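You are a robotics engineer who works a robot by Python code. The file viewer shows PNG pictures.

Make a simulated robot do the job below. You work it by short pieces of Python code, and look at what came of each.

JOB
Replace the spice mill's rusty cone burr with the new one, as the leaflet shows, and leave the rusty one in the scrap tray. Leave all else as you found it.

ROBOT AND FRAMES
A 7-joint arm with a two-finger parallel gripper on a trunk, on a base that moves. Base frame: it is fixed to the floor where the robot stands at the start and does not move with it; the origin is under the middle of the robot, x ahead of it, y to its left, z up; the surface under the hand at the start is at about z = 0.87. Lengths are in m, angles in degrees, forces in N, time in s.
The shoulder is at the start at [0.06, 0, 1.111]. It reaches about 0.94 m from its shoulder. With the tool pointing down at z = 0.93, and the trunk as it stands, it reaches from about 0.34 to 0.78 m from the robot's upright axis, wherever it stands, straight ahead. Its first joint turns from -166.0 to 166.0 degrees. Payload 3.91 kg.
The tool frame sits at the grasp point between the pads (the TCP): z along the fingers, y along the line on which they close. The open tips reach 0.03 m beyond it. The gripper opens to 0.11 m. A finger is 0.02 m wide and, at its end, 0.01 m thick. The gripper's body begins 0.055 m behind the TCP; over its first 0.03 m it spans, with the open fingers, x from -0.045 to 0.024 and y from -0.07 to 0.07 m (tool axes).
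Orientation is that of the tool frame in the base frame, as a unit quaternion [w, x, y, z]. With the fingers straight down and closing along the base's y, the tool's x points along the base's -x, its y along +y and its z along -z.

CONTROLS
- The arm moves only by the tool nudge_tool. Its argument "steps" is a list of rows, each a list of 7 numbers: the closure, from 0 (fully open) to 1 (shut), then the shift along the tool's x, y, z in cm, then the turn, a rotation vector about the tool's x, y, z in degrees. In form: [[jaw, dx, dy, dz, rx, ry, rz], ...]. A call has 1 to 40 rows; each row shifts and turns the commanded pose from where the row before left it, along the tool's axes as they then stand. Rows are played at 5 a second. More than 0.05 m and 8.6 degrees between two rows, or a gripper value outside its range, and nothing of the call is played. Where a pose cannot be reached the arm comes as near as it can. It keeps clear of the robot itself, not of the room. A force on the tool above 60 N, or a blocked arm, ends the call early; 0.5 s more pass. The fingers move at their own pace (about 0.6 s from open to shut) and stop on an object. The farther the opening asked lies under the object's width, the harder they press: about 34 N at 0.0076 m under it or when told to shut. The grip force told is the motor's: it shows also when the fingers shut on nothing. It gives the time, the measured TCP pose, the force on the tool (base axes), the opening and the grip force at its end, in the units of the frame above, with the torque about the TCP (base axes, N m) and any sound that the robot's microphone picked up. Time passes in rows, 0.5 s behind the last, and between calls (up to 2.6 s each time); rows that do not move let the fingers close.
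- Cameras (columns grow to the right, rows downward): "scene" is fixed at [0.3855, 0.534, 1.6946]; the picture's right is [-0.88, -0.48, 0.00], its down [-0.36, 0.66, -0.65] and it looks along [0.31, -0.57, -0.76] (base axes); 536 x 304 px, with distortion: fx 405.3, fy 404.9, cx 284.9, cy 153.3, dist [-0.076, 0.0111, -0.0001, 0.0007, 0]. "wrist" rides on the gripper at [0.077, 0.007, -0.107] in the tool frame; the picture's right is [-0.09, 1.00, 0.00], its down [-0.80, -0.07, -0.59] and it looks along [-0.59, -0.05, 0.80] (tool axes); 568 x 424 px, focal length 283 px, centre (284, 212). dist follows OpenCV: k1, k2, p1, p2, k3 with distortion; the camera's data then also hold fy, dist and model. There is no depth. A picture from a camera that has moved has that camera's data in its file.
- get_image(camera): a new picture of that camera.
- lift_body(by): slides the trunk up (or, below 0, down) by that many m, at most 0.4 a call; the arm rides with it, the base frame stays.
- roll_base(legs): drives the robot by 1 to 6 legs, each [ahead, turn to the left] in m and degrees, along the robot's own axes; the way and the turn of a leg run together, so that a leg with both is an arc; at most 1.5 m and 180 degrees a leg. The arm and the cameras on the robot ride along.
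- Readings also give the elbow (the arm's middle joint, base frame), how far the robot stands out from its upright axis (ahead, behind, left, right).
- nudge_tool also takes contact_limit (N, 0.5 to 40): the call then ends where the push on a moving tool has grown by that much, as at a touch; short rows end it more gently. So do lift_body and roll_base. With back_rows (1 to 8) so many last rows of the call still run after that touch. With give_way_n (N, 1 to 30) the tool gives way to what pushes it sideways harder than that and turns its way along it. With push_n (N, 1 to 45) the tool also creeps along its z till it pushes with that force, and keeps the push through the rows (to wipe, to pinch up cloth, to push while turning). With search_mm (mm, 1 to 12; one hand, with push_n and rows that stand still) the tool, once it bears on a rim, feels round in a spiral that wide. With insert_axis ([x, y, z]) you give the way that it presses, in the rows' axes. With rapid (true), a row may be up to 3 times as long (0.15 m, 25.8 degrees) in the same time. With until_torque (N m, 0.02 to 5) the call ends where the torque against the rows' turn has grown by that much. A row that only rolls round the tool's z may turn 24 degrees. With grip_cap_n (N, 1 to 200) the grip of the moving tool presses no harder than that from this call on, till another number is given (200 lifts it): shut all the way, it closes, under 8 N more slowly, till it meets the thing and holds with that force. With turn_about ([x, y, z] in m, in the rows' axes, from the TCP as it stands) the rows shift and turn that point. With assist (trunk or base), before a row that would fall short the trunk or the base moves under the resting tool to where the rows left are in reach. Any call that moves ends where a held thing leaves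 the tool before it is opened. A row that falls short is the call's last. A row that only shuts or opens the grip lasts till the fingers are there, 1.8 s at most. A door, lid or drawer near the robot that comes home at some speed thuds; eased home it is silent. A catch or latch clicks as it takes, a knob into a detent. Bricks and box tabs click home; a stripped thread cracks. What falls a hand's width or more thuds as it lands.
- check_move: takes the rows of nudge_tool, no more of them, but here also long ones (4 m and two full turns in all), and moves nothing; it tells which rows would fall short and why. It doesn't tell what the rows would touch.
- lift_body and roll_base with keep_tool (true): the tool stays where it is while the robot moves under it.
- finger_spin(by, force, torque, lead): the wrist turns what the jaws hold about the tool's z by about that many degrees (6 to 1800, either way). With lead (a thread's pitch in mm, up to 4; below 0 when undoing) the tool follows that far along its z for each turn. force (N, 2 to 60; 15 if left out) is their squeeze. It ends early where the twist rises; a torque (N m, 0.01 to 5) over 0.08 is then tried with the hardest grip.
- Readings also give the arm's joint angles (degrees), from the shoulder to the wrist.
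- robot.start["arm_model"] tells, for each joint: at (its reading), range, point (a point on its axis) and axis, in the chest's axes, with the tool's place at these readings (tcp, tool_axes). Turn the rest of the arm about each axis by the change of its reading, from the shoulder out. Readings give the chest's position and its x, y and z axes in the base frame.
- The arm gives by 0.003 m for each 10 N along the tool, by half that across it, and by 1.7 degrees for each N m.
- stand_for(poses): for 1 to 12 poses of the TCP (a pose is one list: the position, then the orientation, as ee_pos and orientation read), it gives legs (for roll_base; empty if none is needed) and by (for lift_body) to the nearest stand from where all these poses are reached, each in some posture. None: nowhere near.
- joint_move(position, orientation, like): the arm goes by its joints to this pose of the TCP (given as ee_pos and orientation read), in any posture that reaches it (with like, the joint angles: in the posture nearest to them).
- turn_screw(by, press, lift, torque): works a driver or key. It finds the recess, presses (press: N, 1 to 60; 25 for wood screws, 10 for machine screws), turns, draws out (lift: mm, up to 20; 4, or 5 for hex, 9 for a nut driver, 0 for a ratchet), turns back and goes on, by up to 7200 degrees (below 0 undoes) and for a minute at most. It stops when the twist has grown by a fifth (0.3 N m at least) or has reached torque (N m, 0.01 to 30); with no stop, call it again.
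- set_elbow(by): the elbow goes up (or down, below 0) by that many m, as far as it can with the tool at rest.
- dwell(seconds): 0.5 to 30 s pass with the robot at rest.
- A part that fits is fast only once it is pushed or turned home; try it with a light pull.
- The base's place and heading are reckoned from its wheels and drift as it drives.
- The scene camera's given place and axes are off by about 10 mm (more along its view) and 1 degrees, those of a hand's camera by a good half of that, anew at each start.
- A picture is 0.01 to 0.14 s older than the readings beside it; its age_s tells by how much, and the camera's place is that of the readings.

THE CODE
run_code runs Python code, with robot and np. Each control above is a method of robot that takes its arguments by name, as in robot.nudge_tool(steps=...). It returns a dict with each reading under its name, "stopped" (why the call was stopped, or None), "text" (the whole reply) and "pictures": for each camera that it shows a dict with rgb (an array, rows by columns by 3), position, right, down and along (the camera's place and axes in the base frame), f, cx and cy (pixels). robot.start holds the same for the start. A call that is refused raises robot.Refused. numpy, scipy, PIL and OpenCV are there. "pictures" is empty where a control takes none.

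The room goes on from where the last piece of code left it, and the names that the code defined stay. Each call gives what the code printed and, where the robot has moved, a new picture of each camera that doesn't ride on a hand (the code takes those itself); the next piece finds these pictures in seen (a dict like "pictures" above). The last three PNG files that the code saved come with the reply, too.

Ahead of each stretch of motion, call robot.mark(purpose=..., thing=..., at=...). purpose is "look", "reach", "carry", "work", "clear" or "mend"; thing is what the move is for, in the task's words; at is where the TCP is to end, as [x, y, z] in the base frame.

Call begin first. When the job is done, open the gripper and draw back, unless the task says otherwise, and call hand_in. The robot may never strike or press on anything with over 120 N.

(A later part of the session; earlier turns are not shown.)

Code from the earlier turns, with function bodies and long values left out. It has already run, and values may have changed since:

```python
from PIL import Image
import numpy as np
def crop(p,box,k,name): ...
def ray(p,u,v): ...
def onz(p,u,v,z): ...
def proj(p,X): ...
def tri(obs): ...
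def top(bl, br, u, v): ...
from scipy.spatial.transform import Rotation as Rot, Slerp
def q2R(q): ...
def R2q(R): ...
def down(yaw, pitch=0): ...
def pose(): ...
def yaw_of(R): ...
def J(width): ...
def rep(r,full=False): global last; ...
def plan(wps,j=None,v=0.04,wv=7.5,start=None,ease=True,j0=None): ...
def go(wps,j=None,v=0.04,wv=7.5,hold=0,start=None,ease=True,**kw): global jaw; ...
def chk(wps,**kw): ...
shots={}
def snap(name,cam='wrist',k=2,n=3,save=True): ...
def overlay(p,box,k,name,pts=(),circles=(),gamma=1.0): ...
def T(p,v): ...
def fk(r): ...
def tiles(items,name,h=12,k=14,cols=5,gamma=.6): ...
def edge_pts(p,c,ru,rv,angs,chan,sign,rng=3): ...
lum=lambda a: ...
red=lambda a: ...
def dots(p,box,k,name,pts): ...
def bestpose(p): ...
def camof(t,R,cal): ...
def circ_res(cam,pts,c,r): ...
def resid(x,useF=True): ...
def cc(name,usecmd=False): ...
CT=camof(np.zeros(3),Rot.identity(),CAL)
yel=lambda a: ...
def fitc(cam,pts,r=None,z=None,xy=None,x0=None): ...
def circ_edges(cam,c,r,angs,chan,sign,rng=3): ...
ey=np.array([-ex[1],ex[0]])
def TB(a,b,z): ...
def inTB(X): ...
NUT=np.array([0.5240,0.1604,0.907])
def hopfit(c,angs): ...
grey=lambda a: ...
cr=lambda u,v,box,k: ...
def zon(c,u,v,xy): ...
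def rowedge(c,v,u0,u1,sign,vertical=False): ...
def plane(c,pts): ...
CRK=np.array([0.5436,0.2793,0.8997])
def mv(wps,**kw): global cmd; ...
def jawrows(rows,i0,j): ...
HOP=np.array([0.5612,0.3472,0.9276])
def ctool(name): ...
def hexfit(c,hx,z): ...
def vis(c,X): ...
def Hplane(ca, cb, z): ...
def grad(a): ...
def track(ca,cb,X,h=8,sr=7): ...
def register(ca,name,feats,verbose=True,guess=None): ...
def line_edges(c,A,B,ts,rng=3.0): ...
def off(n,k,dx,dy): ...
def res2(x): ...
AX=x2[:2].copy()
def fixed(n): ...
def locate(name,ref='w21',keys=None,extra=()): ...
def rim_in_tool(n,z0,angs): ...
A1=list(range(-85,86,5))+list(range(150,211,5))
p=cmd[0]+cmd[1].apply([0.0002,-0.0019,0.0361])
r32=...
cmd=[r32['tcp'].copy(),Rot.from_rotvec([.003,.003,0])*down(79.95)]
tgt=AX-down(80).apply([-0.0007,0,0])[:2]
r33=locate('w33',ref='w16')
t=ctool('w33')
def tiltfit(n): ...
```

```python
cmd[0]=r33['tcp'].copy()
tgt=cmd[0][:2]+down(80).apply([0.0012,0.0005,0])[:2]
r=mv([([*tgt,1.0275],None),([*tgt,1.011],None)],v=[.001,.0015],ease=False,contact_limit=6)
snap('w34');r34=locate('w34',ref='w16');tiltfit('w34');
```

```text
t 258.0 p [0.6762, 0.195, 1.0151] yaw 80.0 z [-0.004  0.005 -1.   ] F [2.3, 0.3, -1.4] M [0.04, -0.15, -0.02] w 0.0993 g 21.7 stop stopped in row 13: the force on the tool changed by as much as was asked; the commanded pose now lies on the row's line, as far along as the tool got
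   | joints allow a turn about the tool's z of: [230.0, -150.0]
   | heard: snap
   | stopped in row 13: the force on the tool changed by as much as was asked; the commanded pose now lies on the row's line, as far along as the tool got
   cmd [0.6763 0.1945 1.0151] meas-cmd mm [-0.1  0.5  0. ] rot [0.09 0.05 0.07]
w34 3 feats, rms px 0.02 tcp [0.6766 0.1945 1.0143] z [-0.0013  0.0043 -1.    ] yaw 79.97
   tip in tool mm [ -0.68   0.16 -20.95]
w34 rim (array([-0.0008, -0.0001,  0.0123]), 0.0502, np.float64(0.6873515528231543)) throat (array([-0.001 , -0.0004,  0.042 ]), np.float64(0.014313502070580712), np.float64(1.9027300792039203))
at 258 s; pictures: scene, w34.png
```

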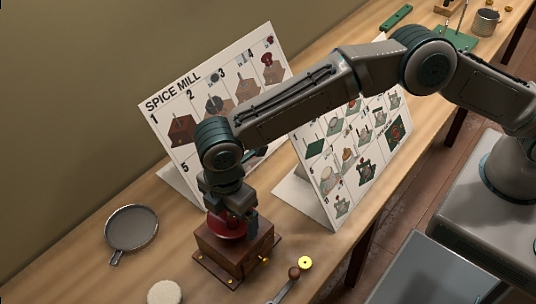

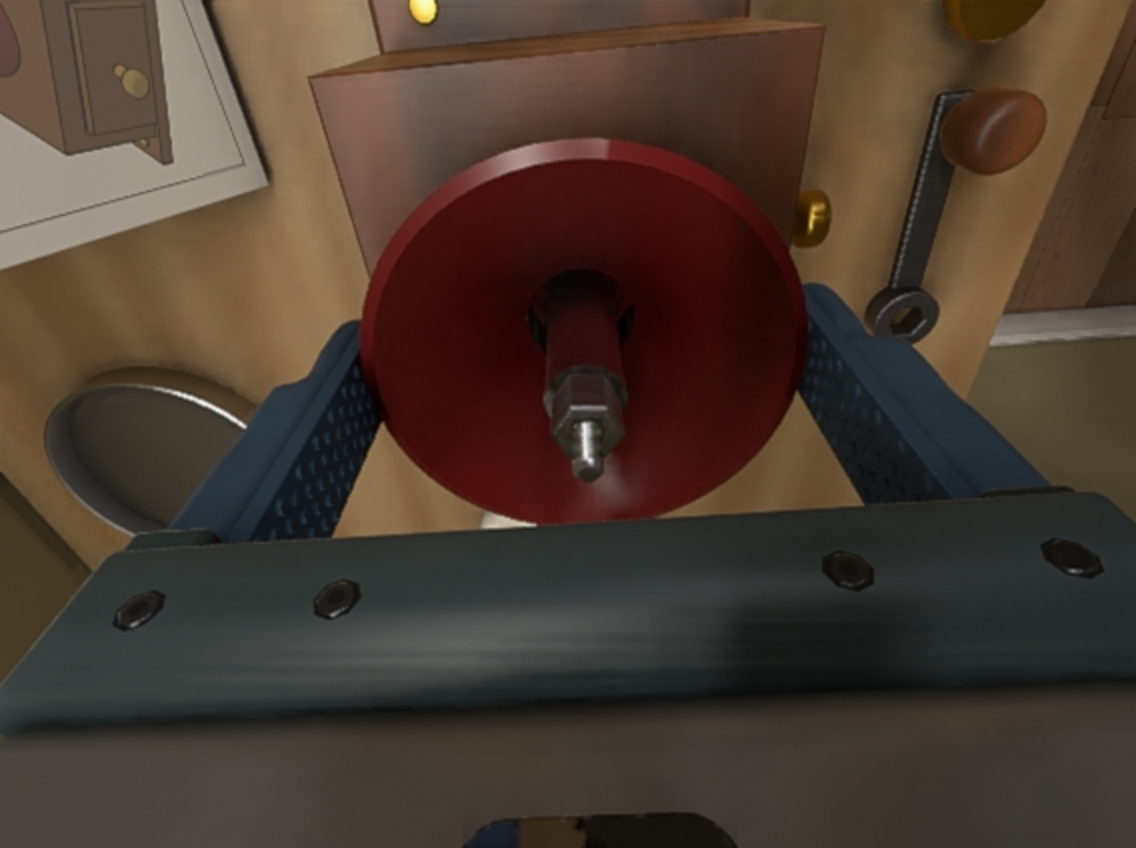

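```python
robot.mark(purpose='clear',thing="spice mill's hopper",at=[float(AX[0]),float(AX[1]),1.08])
rep(robot.nudge_tool(steps=[[0,0,0,0,0,0,0]],grip_cap_n=200));jaw=0.0
cmd[0]=np.array([0.6763,0.1945,1.0146])
robot.mark(purpose='reach',thing="spice mill's crank",at=[float(a) for a in CRK])
wps=[([0.6763,0.1945,1.065],None),(TB(-.04,.017,1.085),None),(TB(-.125,.052,1.06),None),([CRK[0],CRK[1],1.0],None),([CRK[0],CRK[1],0.925],None)]
rows=jawrows(plan(wps,v=[.025,.03,.04,.04,.03],start=tuple(cmd)),6,J(.042))
rep(robot.nudge_tool(steps=rows));jaw=J(.042);cmd=[np.array([CRK[0],CRK[1],0.925]),cmd[1]]
snap('w35');c35=cc('w35');print(c35['tcp'])
t=ctool('w35');overlay(t,(240,100,340,200),10,'a.png',circles=[([0,0,0.925-0.881],.0141)],gamma=.6)
```

```text
t 258.6 p [0.6753, 0.1927, 1.0136] yaw 80.0 z [-0.004  0.005 -1.   ] F [0.2, 0.1, -0.1] M [0.01, 0.0, -0.04] w 0.1101 g 0.0 stop None
   | mean force: [0.85, 0.13, -0.67]
   | joints allow a turn about the tool's z of: [230.0, -150.0]
t 261.7 p [0.5422, 0.2783, 0.924] yaw 80.0 z [ 0.002  0.004 -1.   ] F [-0.1, 0.3, -0.3] M [0.03, 0.0, 0.02] w 0.0419 g 0.2 stop None
   | joints allow a turn about the tool's z of: [220.0, -180.0]
[0.543  0.2781 0.9247]
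at 262 s; pictures: scene, w35.png, a.png
```

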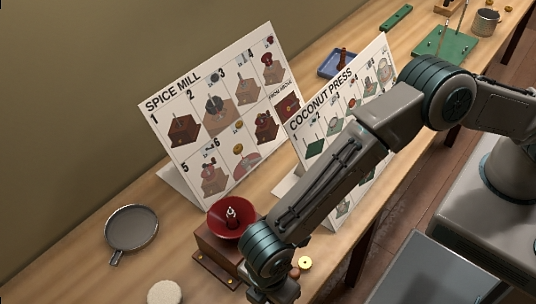

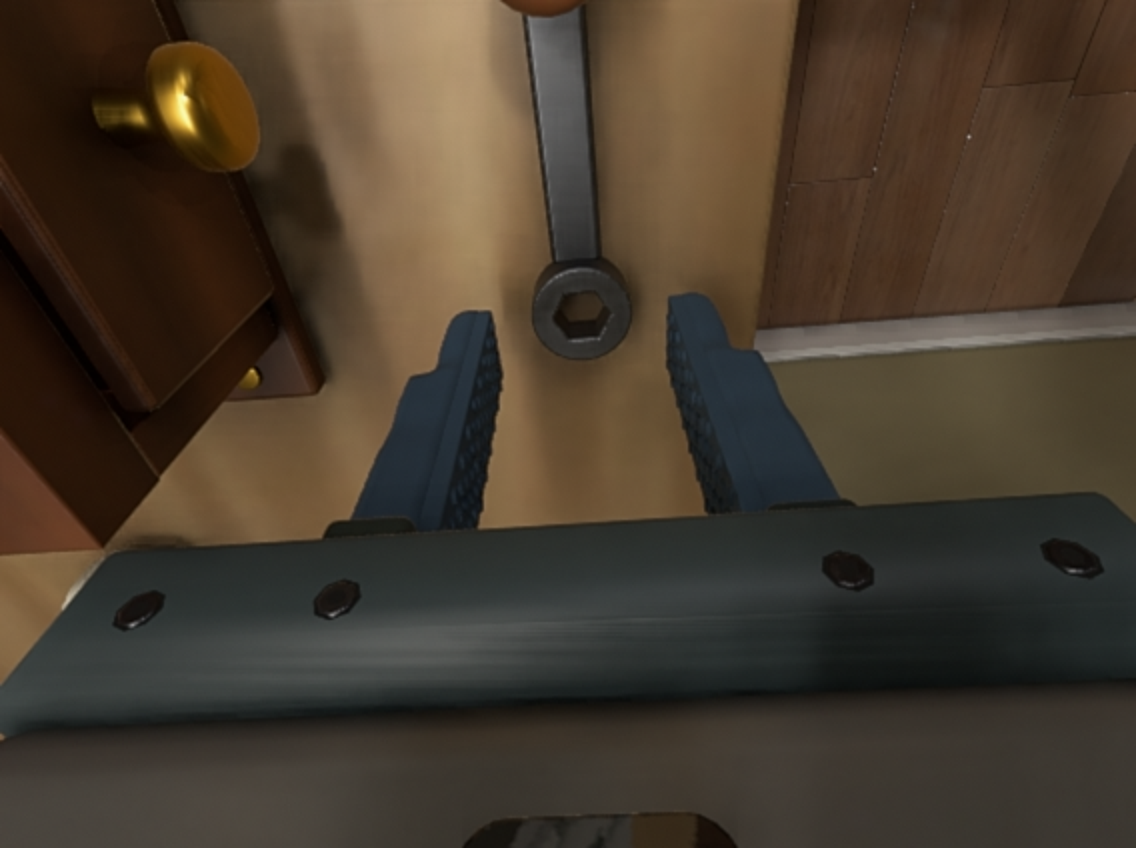

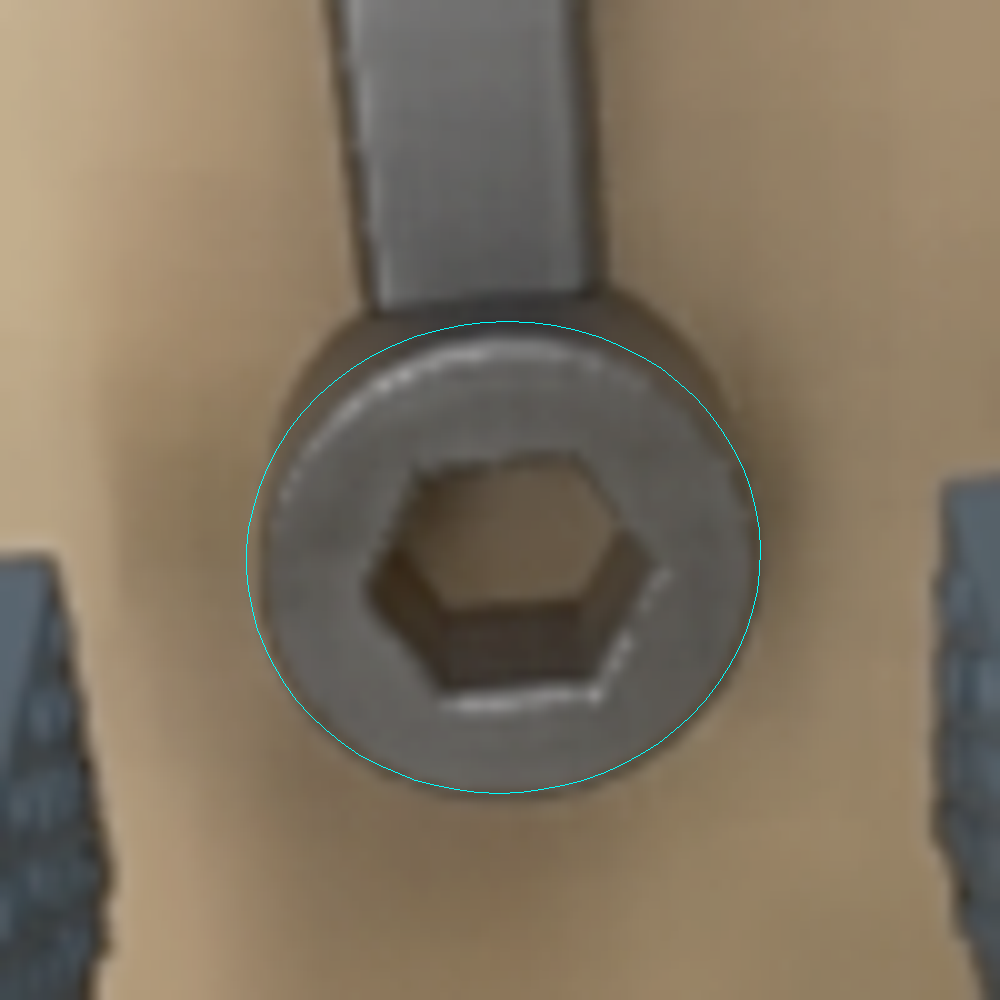

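```python
r29=locate('w29',ref='w20');r29['rgb']=shots['w29']['rgb']
crop(shots['w29'],(420,30,540,190),7,'a.png')
L=[(rowedge(c35,v,260,283,1),v) for v in range(14,124,8)];Rr=[(rowedge(c35,v,286,302,-1),v) for v in range(14,124,8)]
dots(shots['w35'],(240,0,330,140),6,'b.png',np.array(L+Rr))
hx35=[cr(u,v,(240,100),10) for u,v in[(415,466),(580,450),(665,565),(600,693),(440,703),(362,590)]]
print('crank hex',hexfit(c35,hx35,.880))
r33['rgb']=shots['w33']['rgb']
print('burr hex w33',hexfit(r33,[cr(u,v,(250,120),8) for u,v in[(283,497),(422,494),(488,602),(218,602)]],1.0215)[0], [np.degrees(np.arctan2(*(onz(r33,*cr(*a,(250,120),8),1.0215)-onz(r33,*cr(*b,(250,120),8),1.0215))[1::-1])) for a,b in(((218,602),(488,602)),((283,497),(422,494)))])
crop(shots['w34'],(262,175,325,250),14,'c.png')
```

```text
w29 5 feats, rms px 0.26 tcp [0.6764 0.1934 1.0159] z [-0.0024  0.0055 -1.    ] yaw 79.92
   tip in tool mm [ -1.78   0.21 -19.4 ]
crank hex (array([0.5429, 0.2794, 0.88  ]), np.float64(0.008532028655389448), np.float64(-9.450974153511455), array([53. , 49.8, 51.2, 51.6, 48.3, 49.3]))
burr hex w33 [0.6754 0.193  1.0215] [np.float64(-15.008210366066365), np.float64(-13.552445986103491)]
at 262 s; pictures: a.png, b.png, c.png
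```

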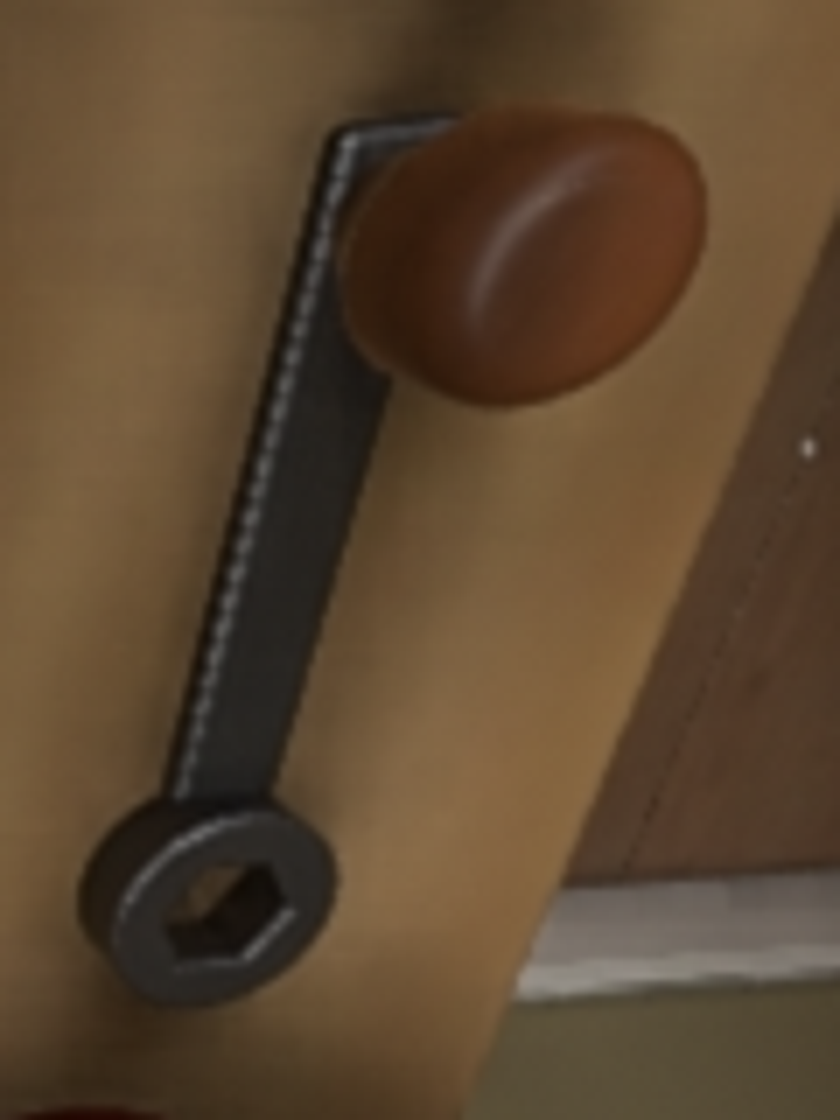

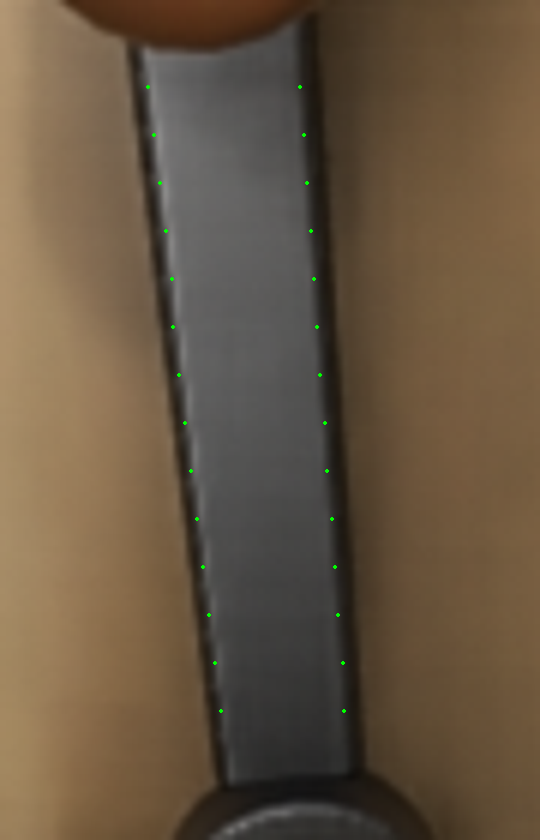

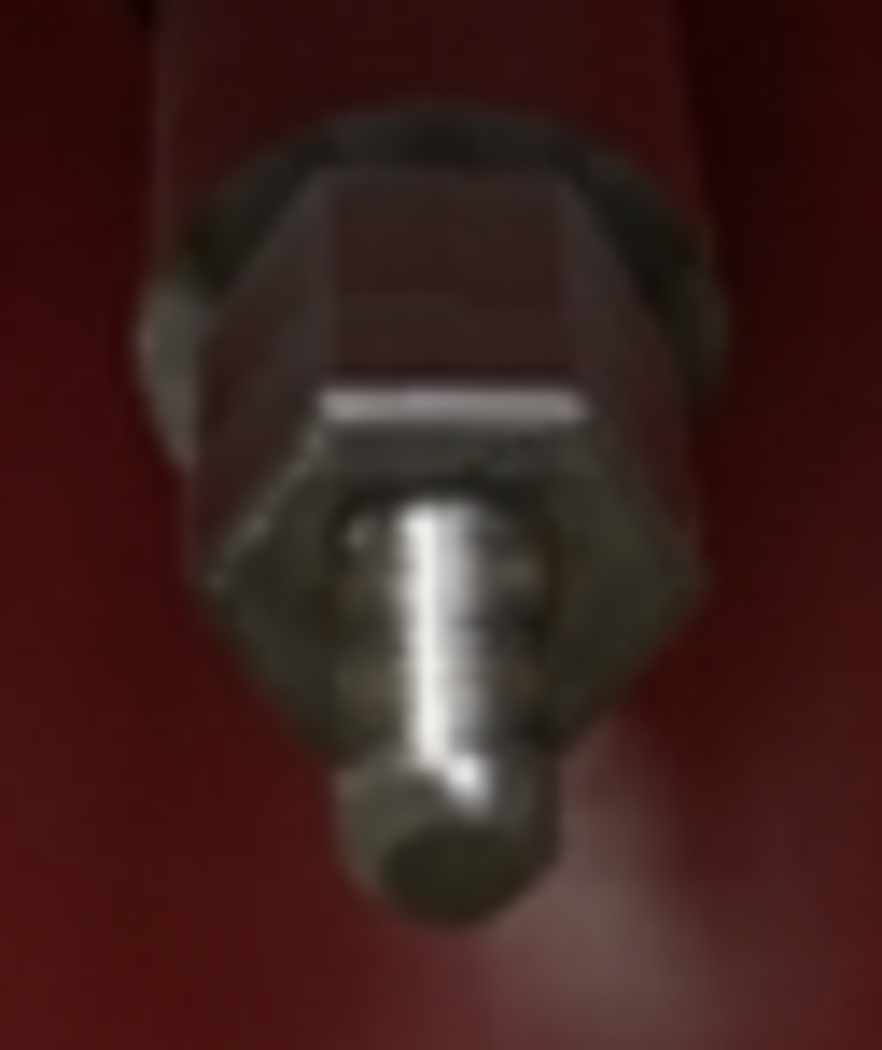

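```python
n1,d1=plane(c35,L);n2,d2=plane(r29,[cr(345,145,(420,30),7),cr(263,470,(420,30),7),cr(181,790,(420,30),7)])
S2=[inTB(np.linalg.solve(np.array([n1,n2,[*ey,0]]),[d1,d2,AX@ey+b])) for b in(.045,-.02)];print(S2,'sag deg',np.degrees((S2[0][2]-S2[1][2])/.065))
p=cmd[0]+down(80).apply([-0.0005,0.0004,0.0233])
r=mv([(p,None)],v=.008,contact_limit=4)
rep(robot.nudge_tool(steps=[[1,0,0,0,0,0,0]]));jaw=1.0
snap('w36',save=False);crop(shots['w36'],(240,120,345,225),9,'a.png');print(cc('w36')['tcp'])
```

```text
[array([-0.1402,  0.045 ,  0.8729]), array([-0.1393, -0.02  ,  0.8722])] sag deg 0.6261837088745624
t 263.4 p [0.5424, 0.2787, 0.901] yaw 80.2 z [ 0.002  0.001 -1.   ] F [-0.1, -0.1, 0.0] M [-0.01, 0.0, -0.01] w 0.0419 g 0.2 stop None
   | joints allow a turn about the tool's z of: [230.0, -180.0]
   cmd [0.5433 0.2799 0.9017] meas-cmd mm [-0.9 -1.2 -0.7] rot [-0.1  -0.26  0.23]
t 263.9 p [0.5425, 0.2789, 0.9009] yaw 80.0 z [ 0.002  0.001 -1.   ] F [0.3, 0.5, -0.2] M [-0.03, 0.0, 0.0] w 0.0274 g 34.6 stop None
   | mean force: [-0.1, -0.42, 0.39]
   | joints allow a turn about the tool's z of: [230.0, -180.0]
[0.5425 0.2783 0.9009]
at 264 s; pictures: scene, a.png
```

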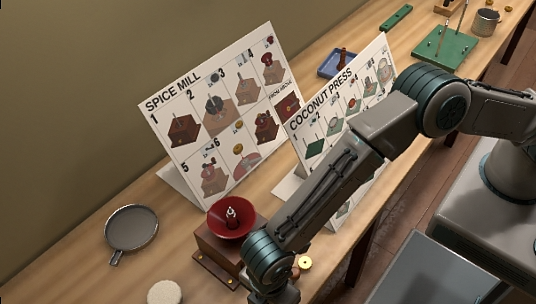

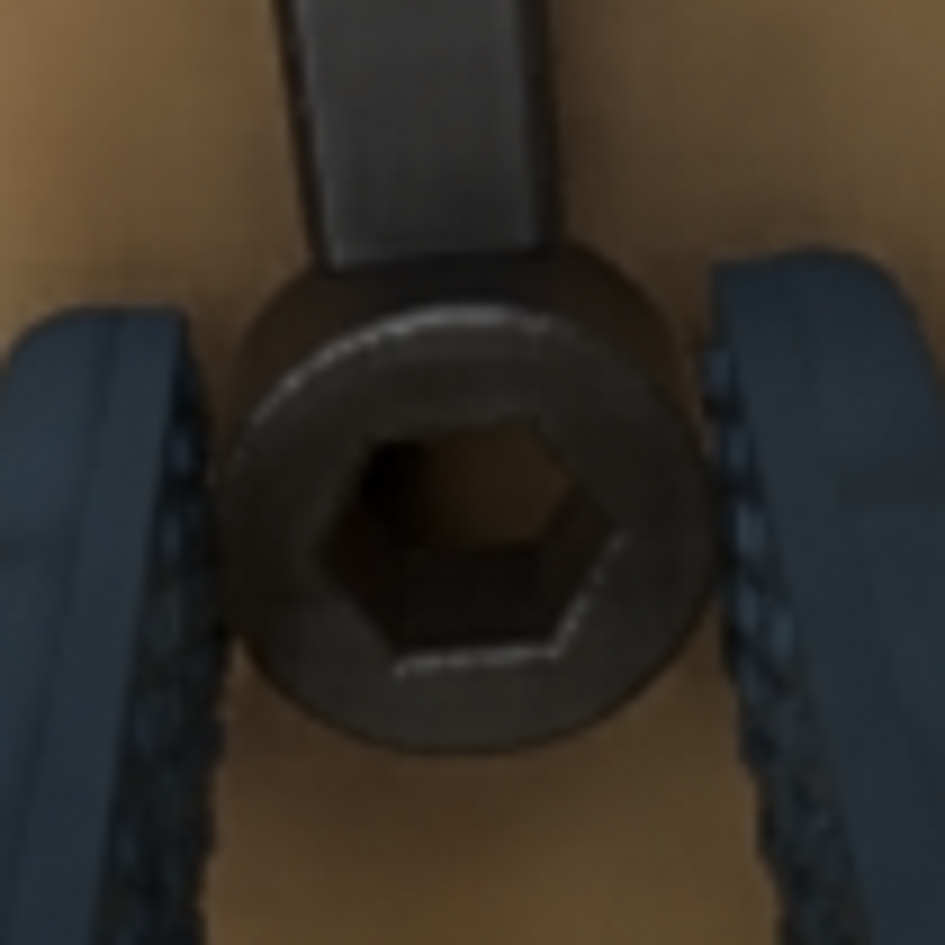

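```python
cmd[0]=np.array([0.5427,0.2789,0.9010])
robot.mark(purpose='carry',thing="spice mill's crank onto the new burr",at=[float(AX[0]),float(AX[1]),1.042])
mv([([0.5427,0.2789,1.01],None),(TB(-.115,.05,1.075),down(78)),(TB(-.02,.008,1.09),down(75.2)),(TB(0,0,1.082),down(75)),(TB(0,0,1.058),down(75))],v=[.03,.04,.04,.02,.01])
snap('w37');r37=locate('w37',ref='w17')
t=ctool('w37');a=Image.new('RGB',(1890,945))
for i,n in enumerate(('w36','w37')):
    g=(255*(shots[n]['rgb']/255.)**.55).astype(np.uint8);a.paste(Image.fromarray(g).crop((240,120,345,225)).resize((945,945),Image.BICUBIC),(945*i,0))
a.save('a.png')
```

```text
t 267.1 p [0.6752, 0.1947, 1.0579] yaw 75.2 z [ 0.002  0.001 -1.   ] F [-0.3, -0.5, -1.6] M [0.06, -0.03, 0.01] w 0.0274 g 34.0 stop None
   | joints allow a turn about the tool's z of: [220.0, -160.0]
   cmd [0.6766 0.1951 1.058 ] meas-cmd mm [-1.4 -0.4 -0.1] rot [ 0.07 -0.09  0.21]
w37 2 feats, rms px 0.01 tcp [0.6758 0.1955 1.0583] z [ 0.0021  0.002  -1.    ] yaw 75.24
   tip in tool mm [ 0.2  -0.76 23.03]
at 267 s; pictures: scene, w37.png, a.png
```

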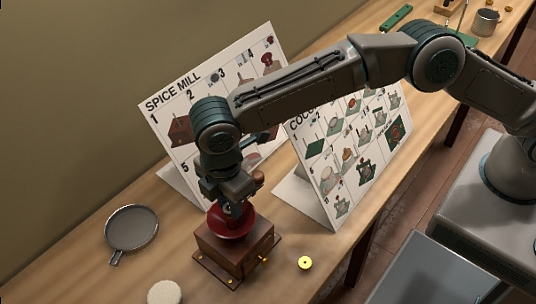

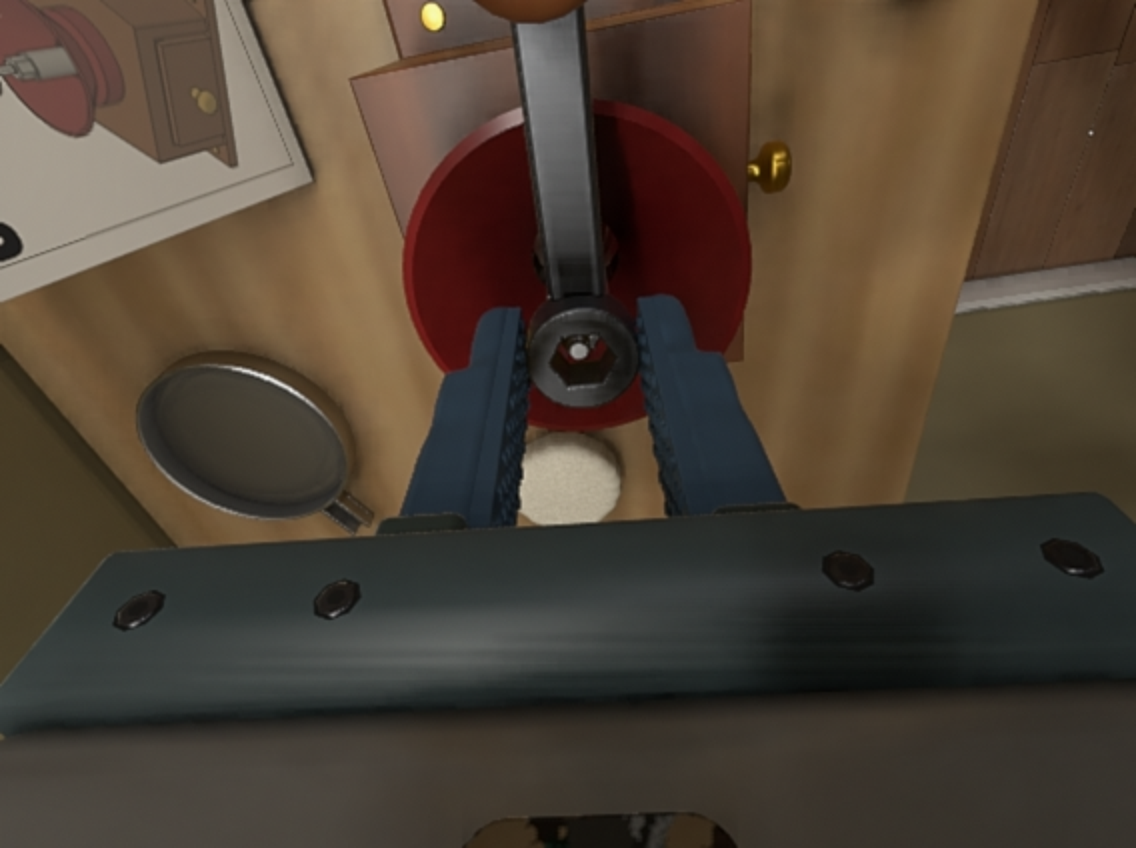

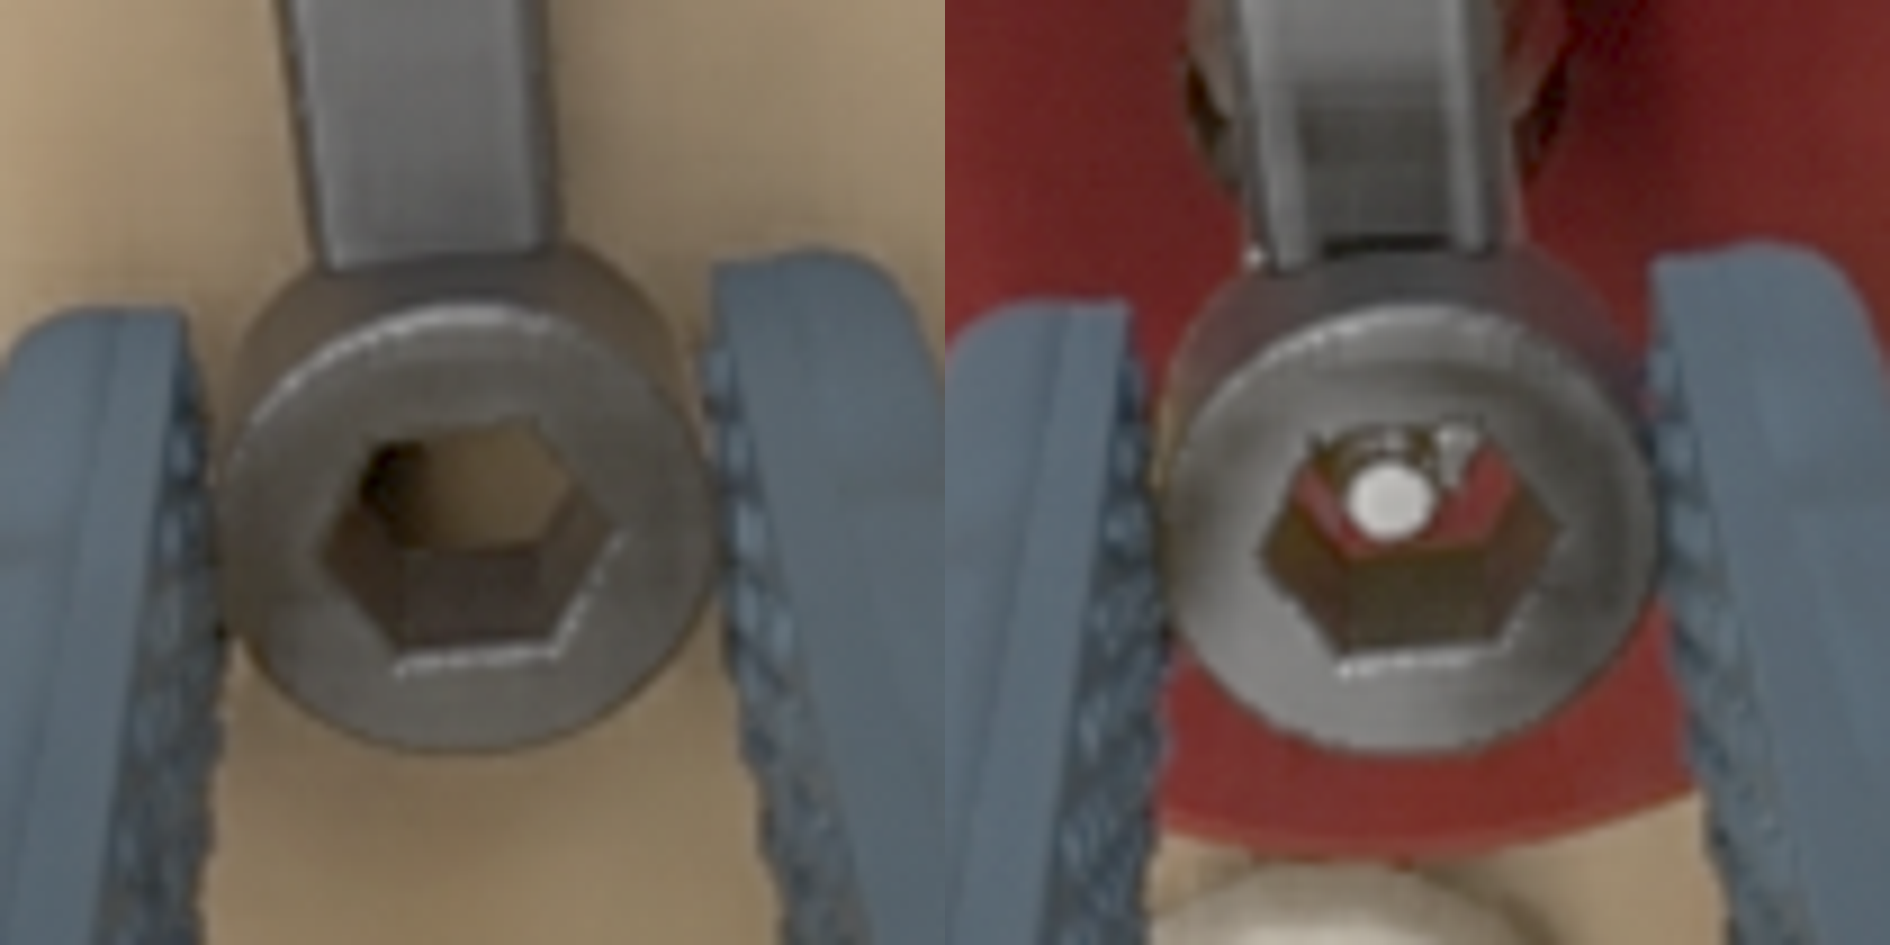

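```python
B=(240,120)
hh=hexfit(CT,[cr(u,v,B,9) for u,v in[(370,432),(535,417),(617,525),(560,650),(397,662),(313,550)]],.0212);print('hub top',hh)
print('hub bottom far edge',[onz(CT,*cr(u,v,B,9),.032) for u,v in[(402,558),(540,545)]],'top far',[onz(CT,*cr(u,v,B,9),.0212) for u,v in[(397,662),(560,650)]])
tp=onz(CT,*cr(445,502,B,9),.0230);print('tip',tp)
d=tp-hh[0];d[2]=0;print(d)
cmd[0]=np.array([0.6757,0.1953,1.0582])
tgt=cmd[0][:2]+cmd[1].apply(d*0.9)[:2]
r=mv([([*tgt,1.056],None),([*tgt,1.038],None)],v=[.001,.0015],ease=False,contact_limit=4)
snap('w38');print(cc('w38')['tcp'])
g=(255*(shots['w38']['rgb']/255.)**.55).astype(np.uint8);crop(g,(240,120,345,225),9,'a.png')
```

```text
hub top (array([-0.0013,  0.0001,  0.0212]), np.float64(0.008445643916267568), np.float64(28.87937888284655), array([27.2, 29.9, 27.6, 27. , 30.3, 31.3]))
hub bottom far edge [array([-0.0084, -0.0039,  0.032 ]), array([-0.0083,  0.0043,  0.032 ])] top far [array([-0.0087, -0.0042,  0.0212]), array([-0.0087,  0.0049,  0.0212])]
tip [ 0.0002 -0.0008  0.023 ]
[ 0.0015 -0.001   0.    ]
t 270.5 p [0.6764, 0.1935, 1.0431] yaw 75.2 z [ 0.  0. -1.] F [0.0, 0.0, 0.7] M [0.01, -0.01, 0.02] w 0.0274 g 33.9 stop stopped in row 14: the force on the tool changed by as much as was asked; the commanded pose now lies on the row's line, as far along as the tool got
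   | joints allow a turn about the tool's z of: [220.0, -160.0]
   | stopped in row 14: the force on the tool changed by as much as was asked; the commanded pose now lies on the row's line, as far along as the tool got
   cmd [0.6762 0.1937 1.0431] meas-cmd mm [ 0.2 -0.2  0. ] rot [0.   0.   0.21]
[0.6769 0.1939 1.0427]
at 270 s; pictures: scene, w38.png, a.png
```

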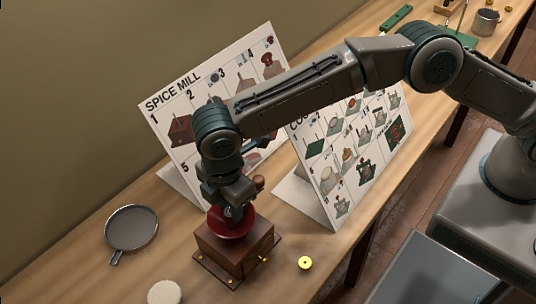

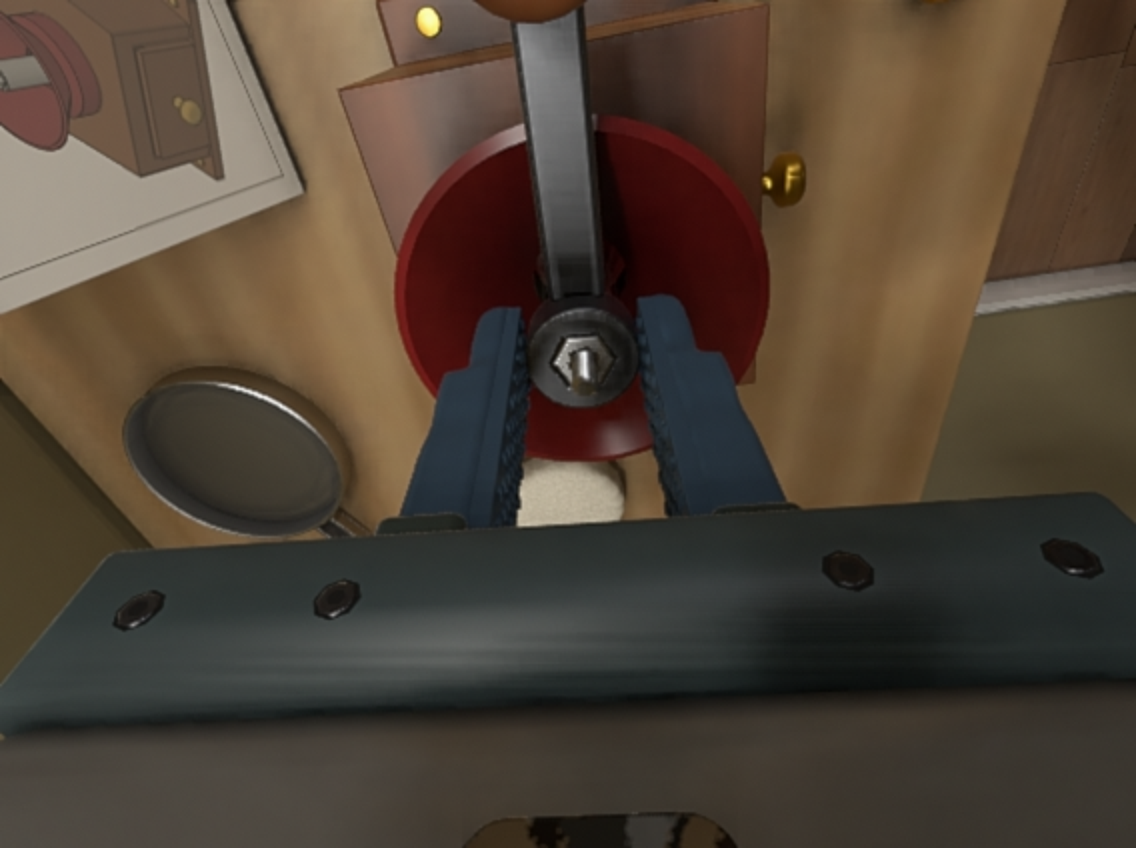

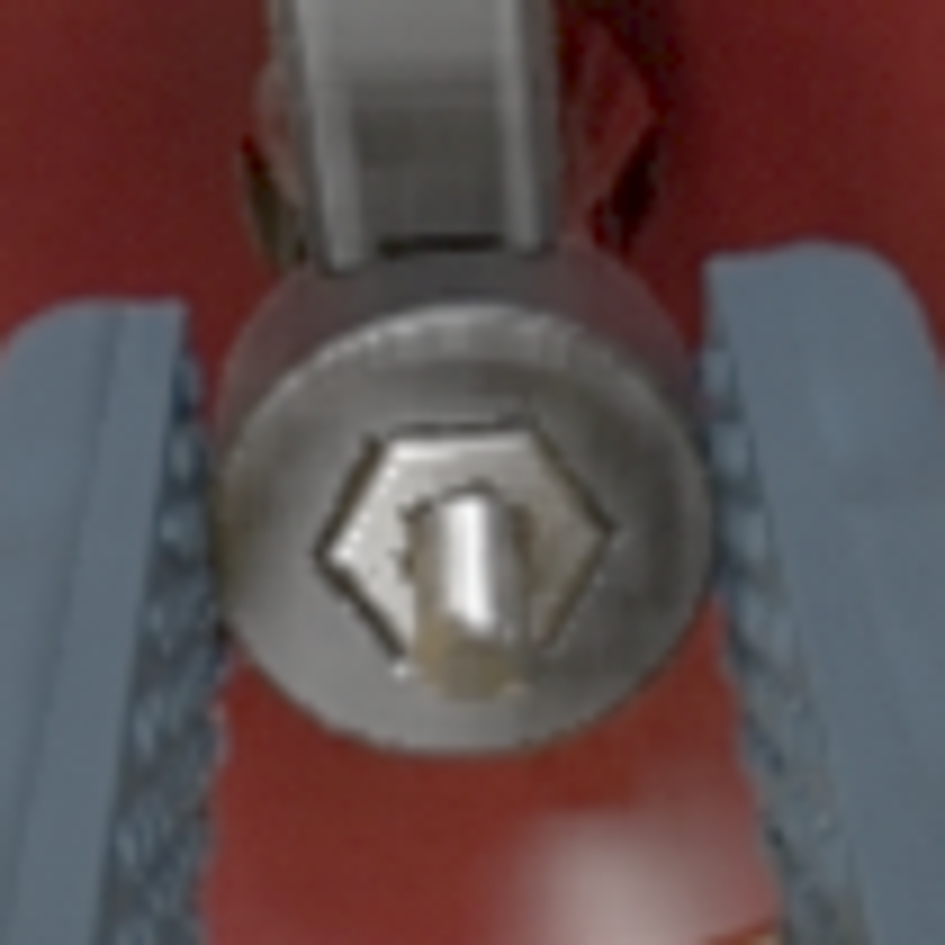

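```python
robot.mark(purpose='work',thing="spice mill's crank (back to where it pointed)",at=[float(a) for a in cmd[0]])
mv([(cmd[0].copy(),down(79.6))],wv=2.5,ease=False)
robot.mark(purpose='clear',thing="spice mill's crank",at=[float(AX[0]),float(AX[1]),1.09])
rep(robot.nudge_tool(steps=[[J(.044),0,0,0,0,0,0]]));jaw=J(.044)
snap('w39',save=False);crop(shots['w39'],(220,0,360,230),4,'b.png')
robot.mark(purpose='reach',thing="spice mill's nut",at=[float(a) for a in NUT])
mv([([*cmd[0][:2],1.08],down(80)),(TB(-.05,-.005,1.09),None),(TB(-.135,-.045,1.055),None),([NUT[0],NUT[1],.99],None),([NUT[0],NUT[1],.93],None)],v=[.02,.035,.04,.04,.03])
snap('w40');c40=cc('w40');print(c40['tcp'])
t=ctool('w40');overlay(t,(240,100,340,200),10,'a.png',circles=[([0,0,0.93-0.8838],.0148)],gamma=.6)
```

```text
t 271.1 p [0.6767, 0.1933, 1.0432] yaw 79.8 z [-0.003  0.003 -1.   ] F [-0.6, 0.8, 0.5] M [0.03, 0.02, -0.01] w 0.0274 g 33.7 stop None
   | joints allow a turn about the tool's z of: [230.0, -150.0]
   cmd [0.6762 0.1937 1.0431] meas-cmd mm [ 0.5 -0.4  0.1] rot [0.18 0.15 0.17]
t 271.7 p [0.6769, 0.1934, 1.043] yaw 79.8 z [-0.003  0.003 -1.   ] F [0.4, 0.5, 0.5] M [-0.01, -0.01, 0.01] w 0.0442 g 0.0 stop None
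   | mean force: [-0.35, -0.06, 0.12]
   | joints allow a turn about the tool's z of: [230.0, -150.0]
t 274.5 p [0.5266, 0.1608, 0.9304] yaw 80.2 z [-0.001  0.002 -1.   ] F [0.3, 0.2, 0.5] M [-0.02, 0.03, 0.01] w 0.0442 g 0.0 stop None
   | joints allow a turn about the tool's z of: [250.0, -190.0]
   cmd [0.524  0.1604 0.93  ] meas-cmd mm [2.6 0.4 0.4] rot [0.09 0.07 0.18]
[0.5268 0.1603 0.9303]
at 275 s; pictures: scene, b.png, w40.png, a.png
```

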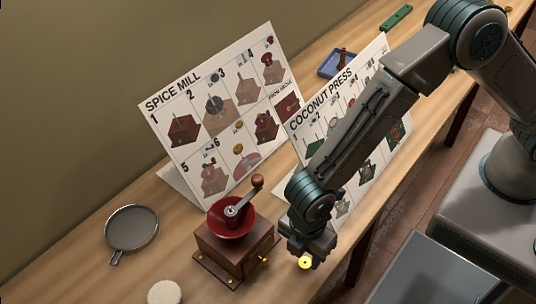

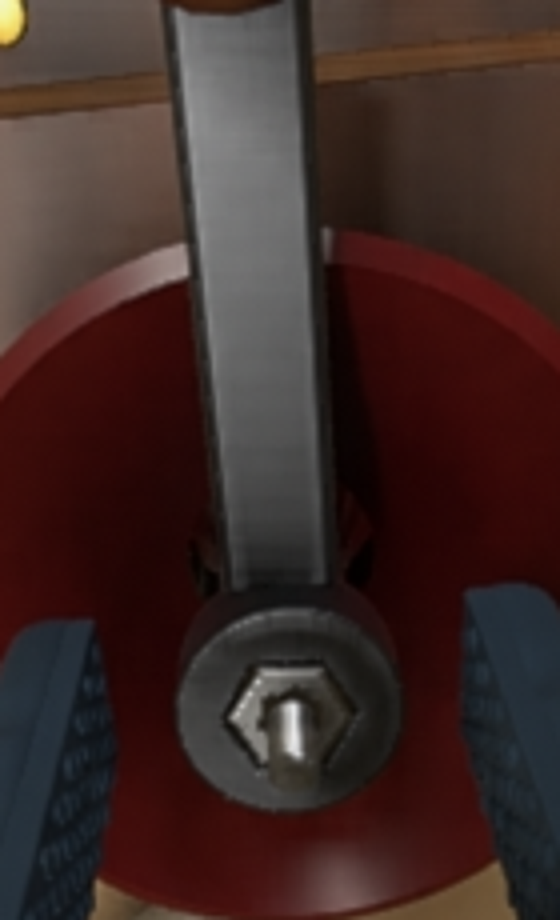

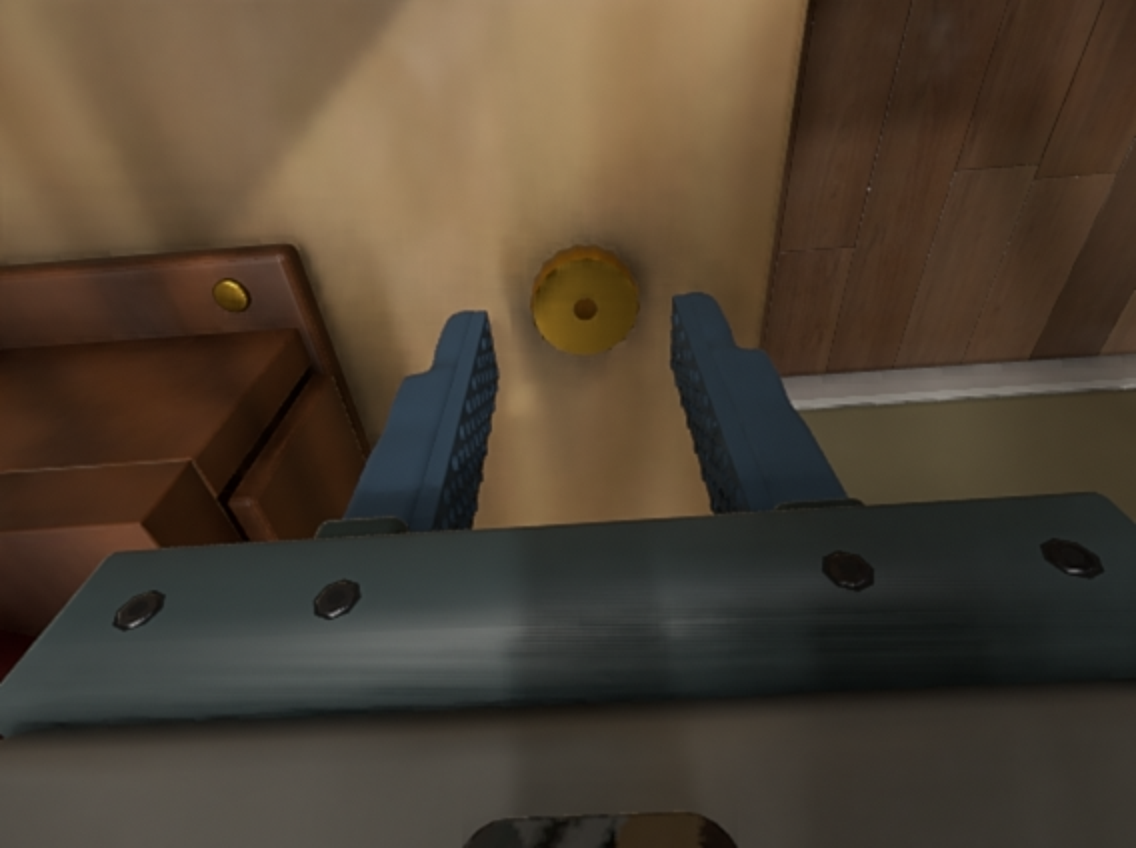

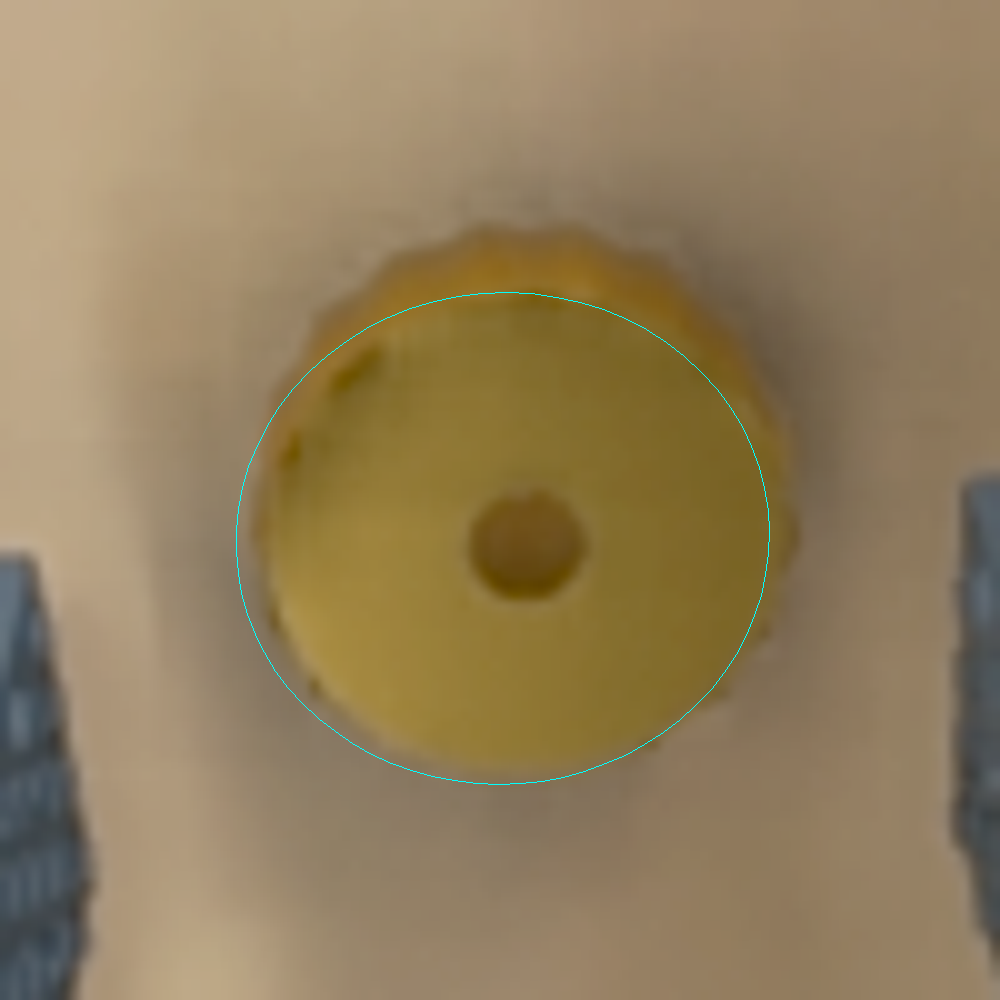

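```python
n=onz(CT,292.2,154.1,.0465);print(n)
p=cmd[0]+cmd[1].apply([n[0],n[1],0.0465-0.0226])
mv([(p,None)],v=.008,j=J(.04))
rep(robot.nudge_tool(steps=[[1,0,0,0,0,0,0]]));jaw=1.0
snap('w41',save=False);c41=cc('w41');print(c41['tcp'])
cmd[0]=(c41['tcp']+NUT+[0,0,-.0006])/2
robot.mark(purpose='carry',thing="spice mill's nut onto the shaft",at=[float(AX[0]),float(AX[1]),1.066])
mv([([*cmd[0][:2],.99],None),(TB(-.135,-.045,1.06),None),(TB(-.05,-.005,1.098),None),(TB(0,0,1.095),None),(TB(0,0,1.078),None)],v=[.03,.04,.04,.025,.008])
snap('w42');r42=locate('w42',ref='w10')
a=Image.new('RGB',(1890,1260))
for i,n in enumerate(('w9','w41','w42')):
    g=(255*(shots[n]['rgb']/255.)**.55).astype(np.uint8);a.paste(Image.fromarray(g).crop((250,125,335,210)).resize((595,595),Image.BICUBIC),(630*i,0))
a.crop((0,0,1890,600)).save('a.png')
```

```text
[0.0001 0.0014 0.0465]
t 275.8 p [0.5239, 0.1591, 0.9058] yaw 80.2 z [-0.001  0.002 -1.   ] F [-0.1, 0.4, 0.9] M [-0.01, 0.0, 0.03] w 0.0403 g 0.1 stop None
   | joints allow a turn about the tool's z of: [250.0, -190.0]
   cmd [0.5226 0.1605 0.9061] meas-cmd mm [ 1.3 -1.4 -0.3] rot [0.09 0.07 0.18]
t 276.4 p [0.5238, 0.1592, 0.9057] yaw 80.2 z [-0.001  0.002 -1.   ] F [-0.7, 0.0, -0.6] M [-0.01, 0.01, 0.02] w 0.0293 g 33.9 stop None
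   | mean force: [-0.02, -0.06, 0.22]
   | joints allow a turn about the tool's z of: [250.0, -190.0]
[0.5238 0.1591 0.9055]
t 279.7 p [0.6747, 0.1969, 1.0777] yaw 80.2 z [-0.001  0.002 -1.   ] F [0.5, 0.5, -1.0] M [-0.01, 0.02, -0.04] w 0.0293 g 33.9 stop None
   | joints allow a turn about the tool's z of: [220.0, -150.0]
   cmd [0.6766 0.1951 1.078 ] meas-cmd mm [-1.9  1.8 -0.3] rot [0.09 0.07 0.18]
w42 3 feats, rms px 0.01 tcp [0.6759 0.1963 1.0782] z [-0.0004  0.0027 -1.    ] yaw 80.22
   tip in tool mm [ 1.19 -0.85 42.94]
at 280 s; pictures: scene, w42.png, a.png
```

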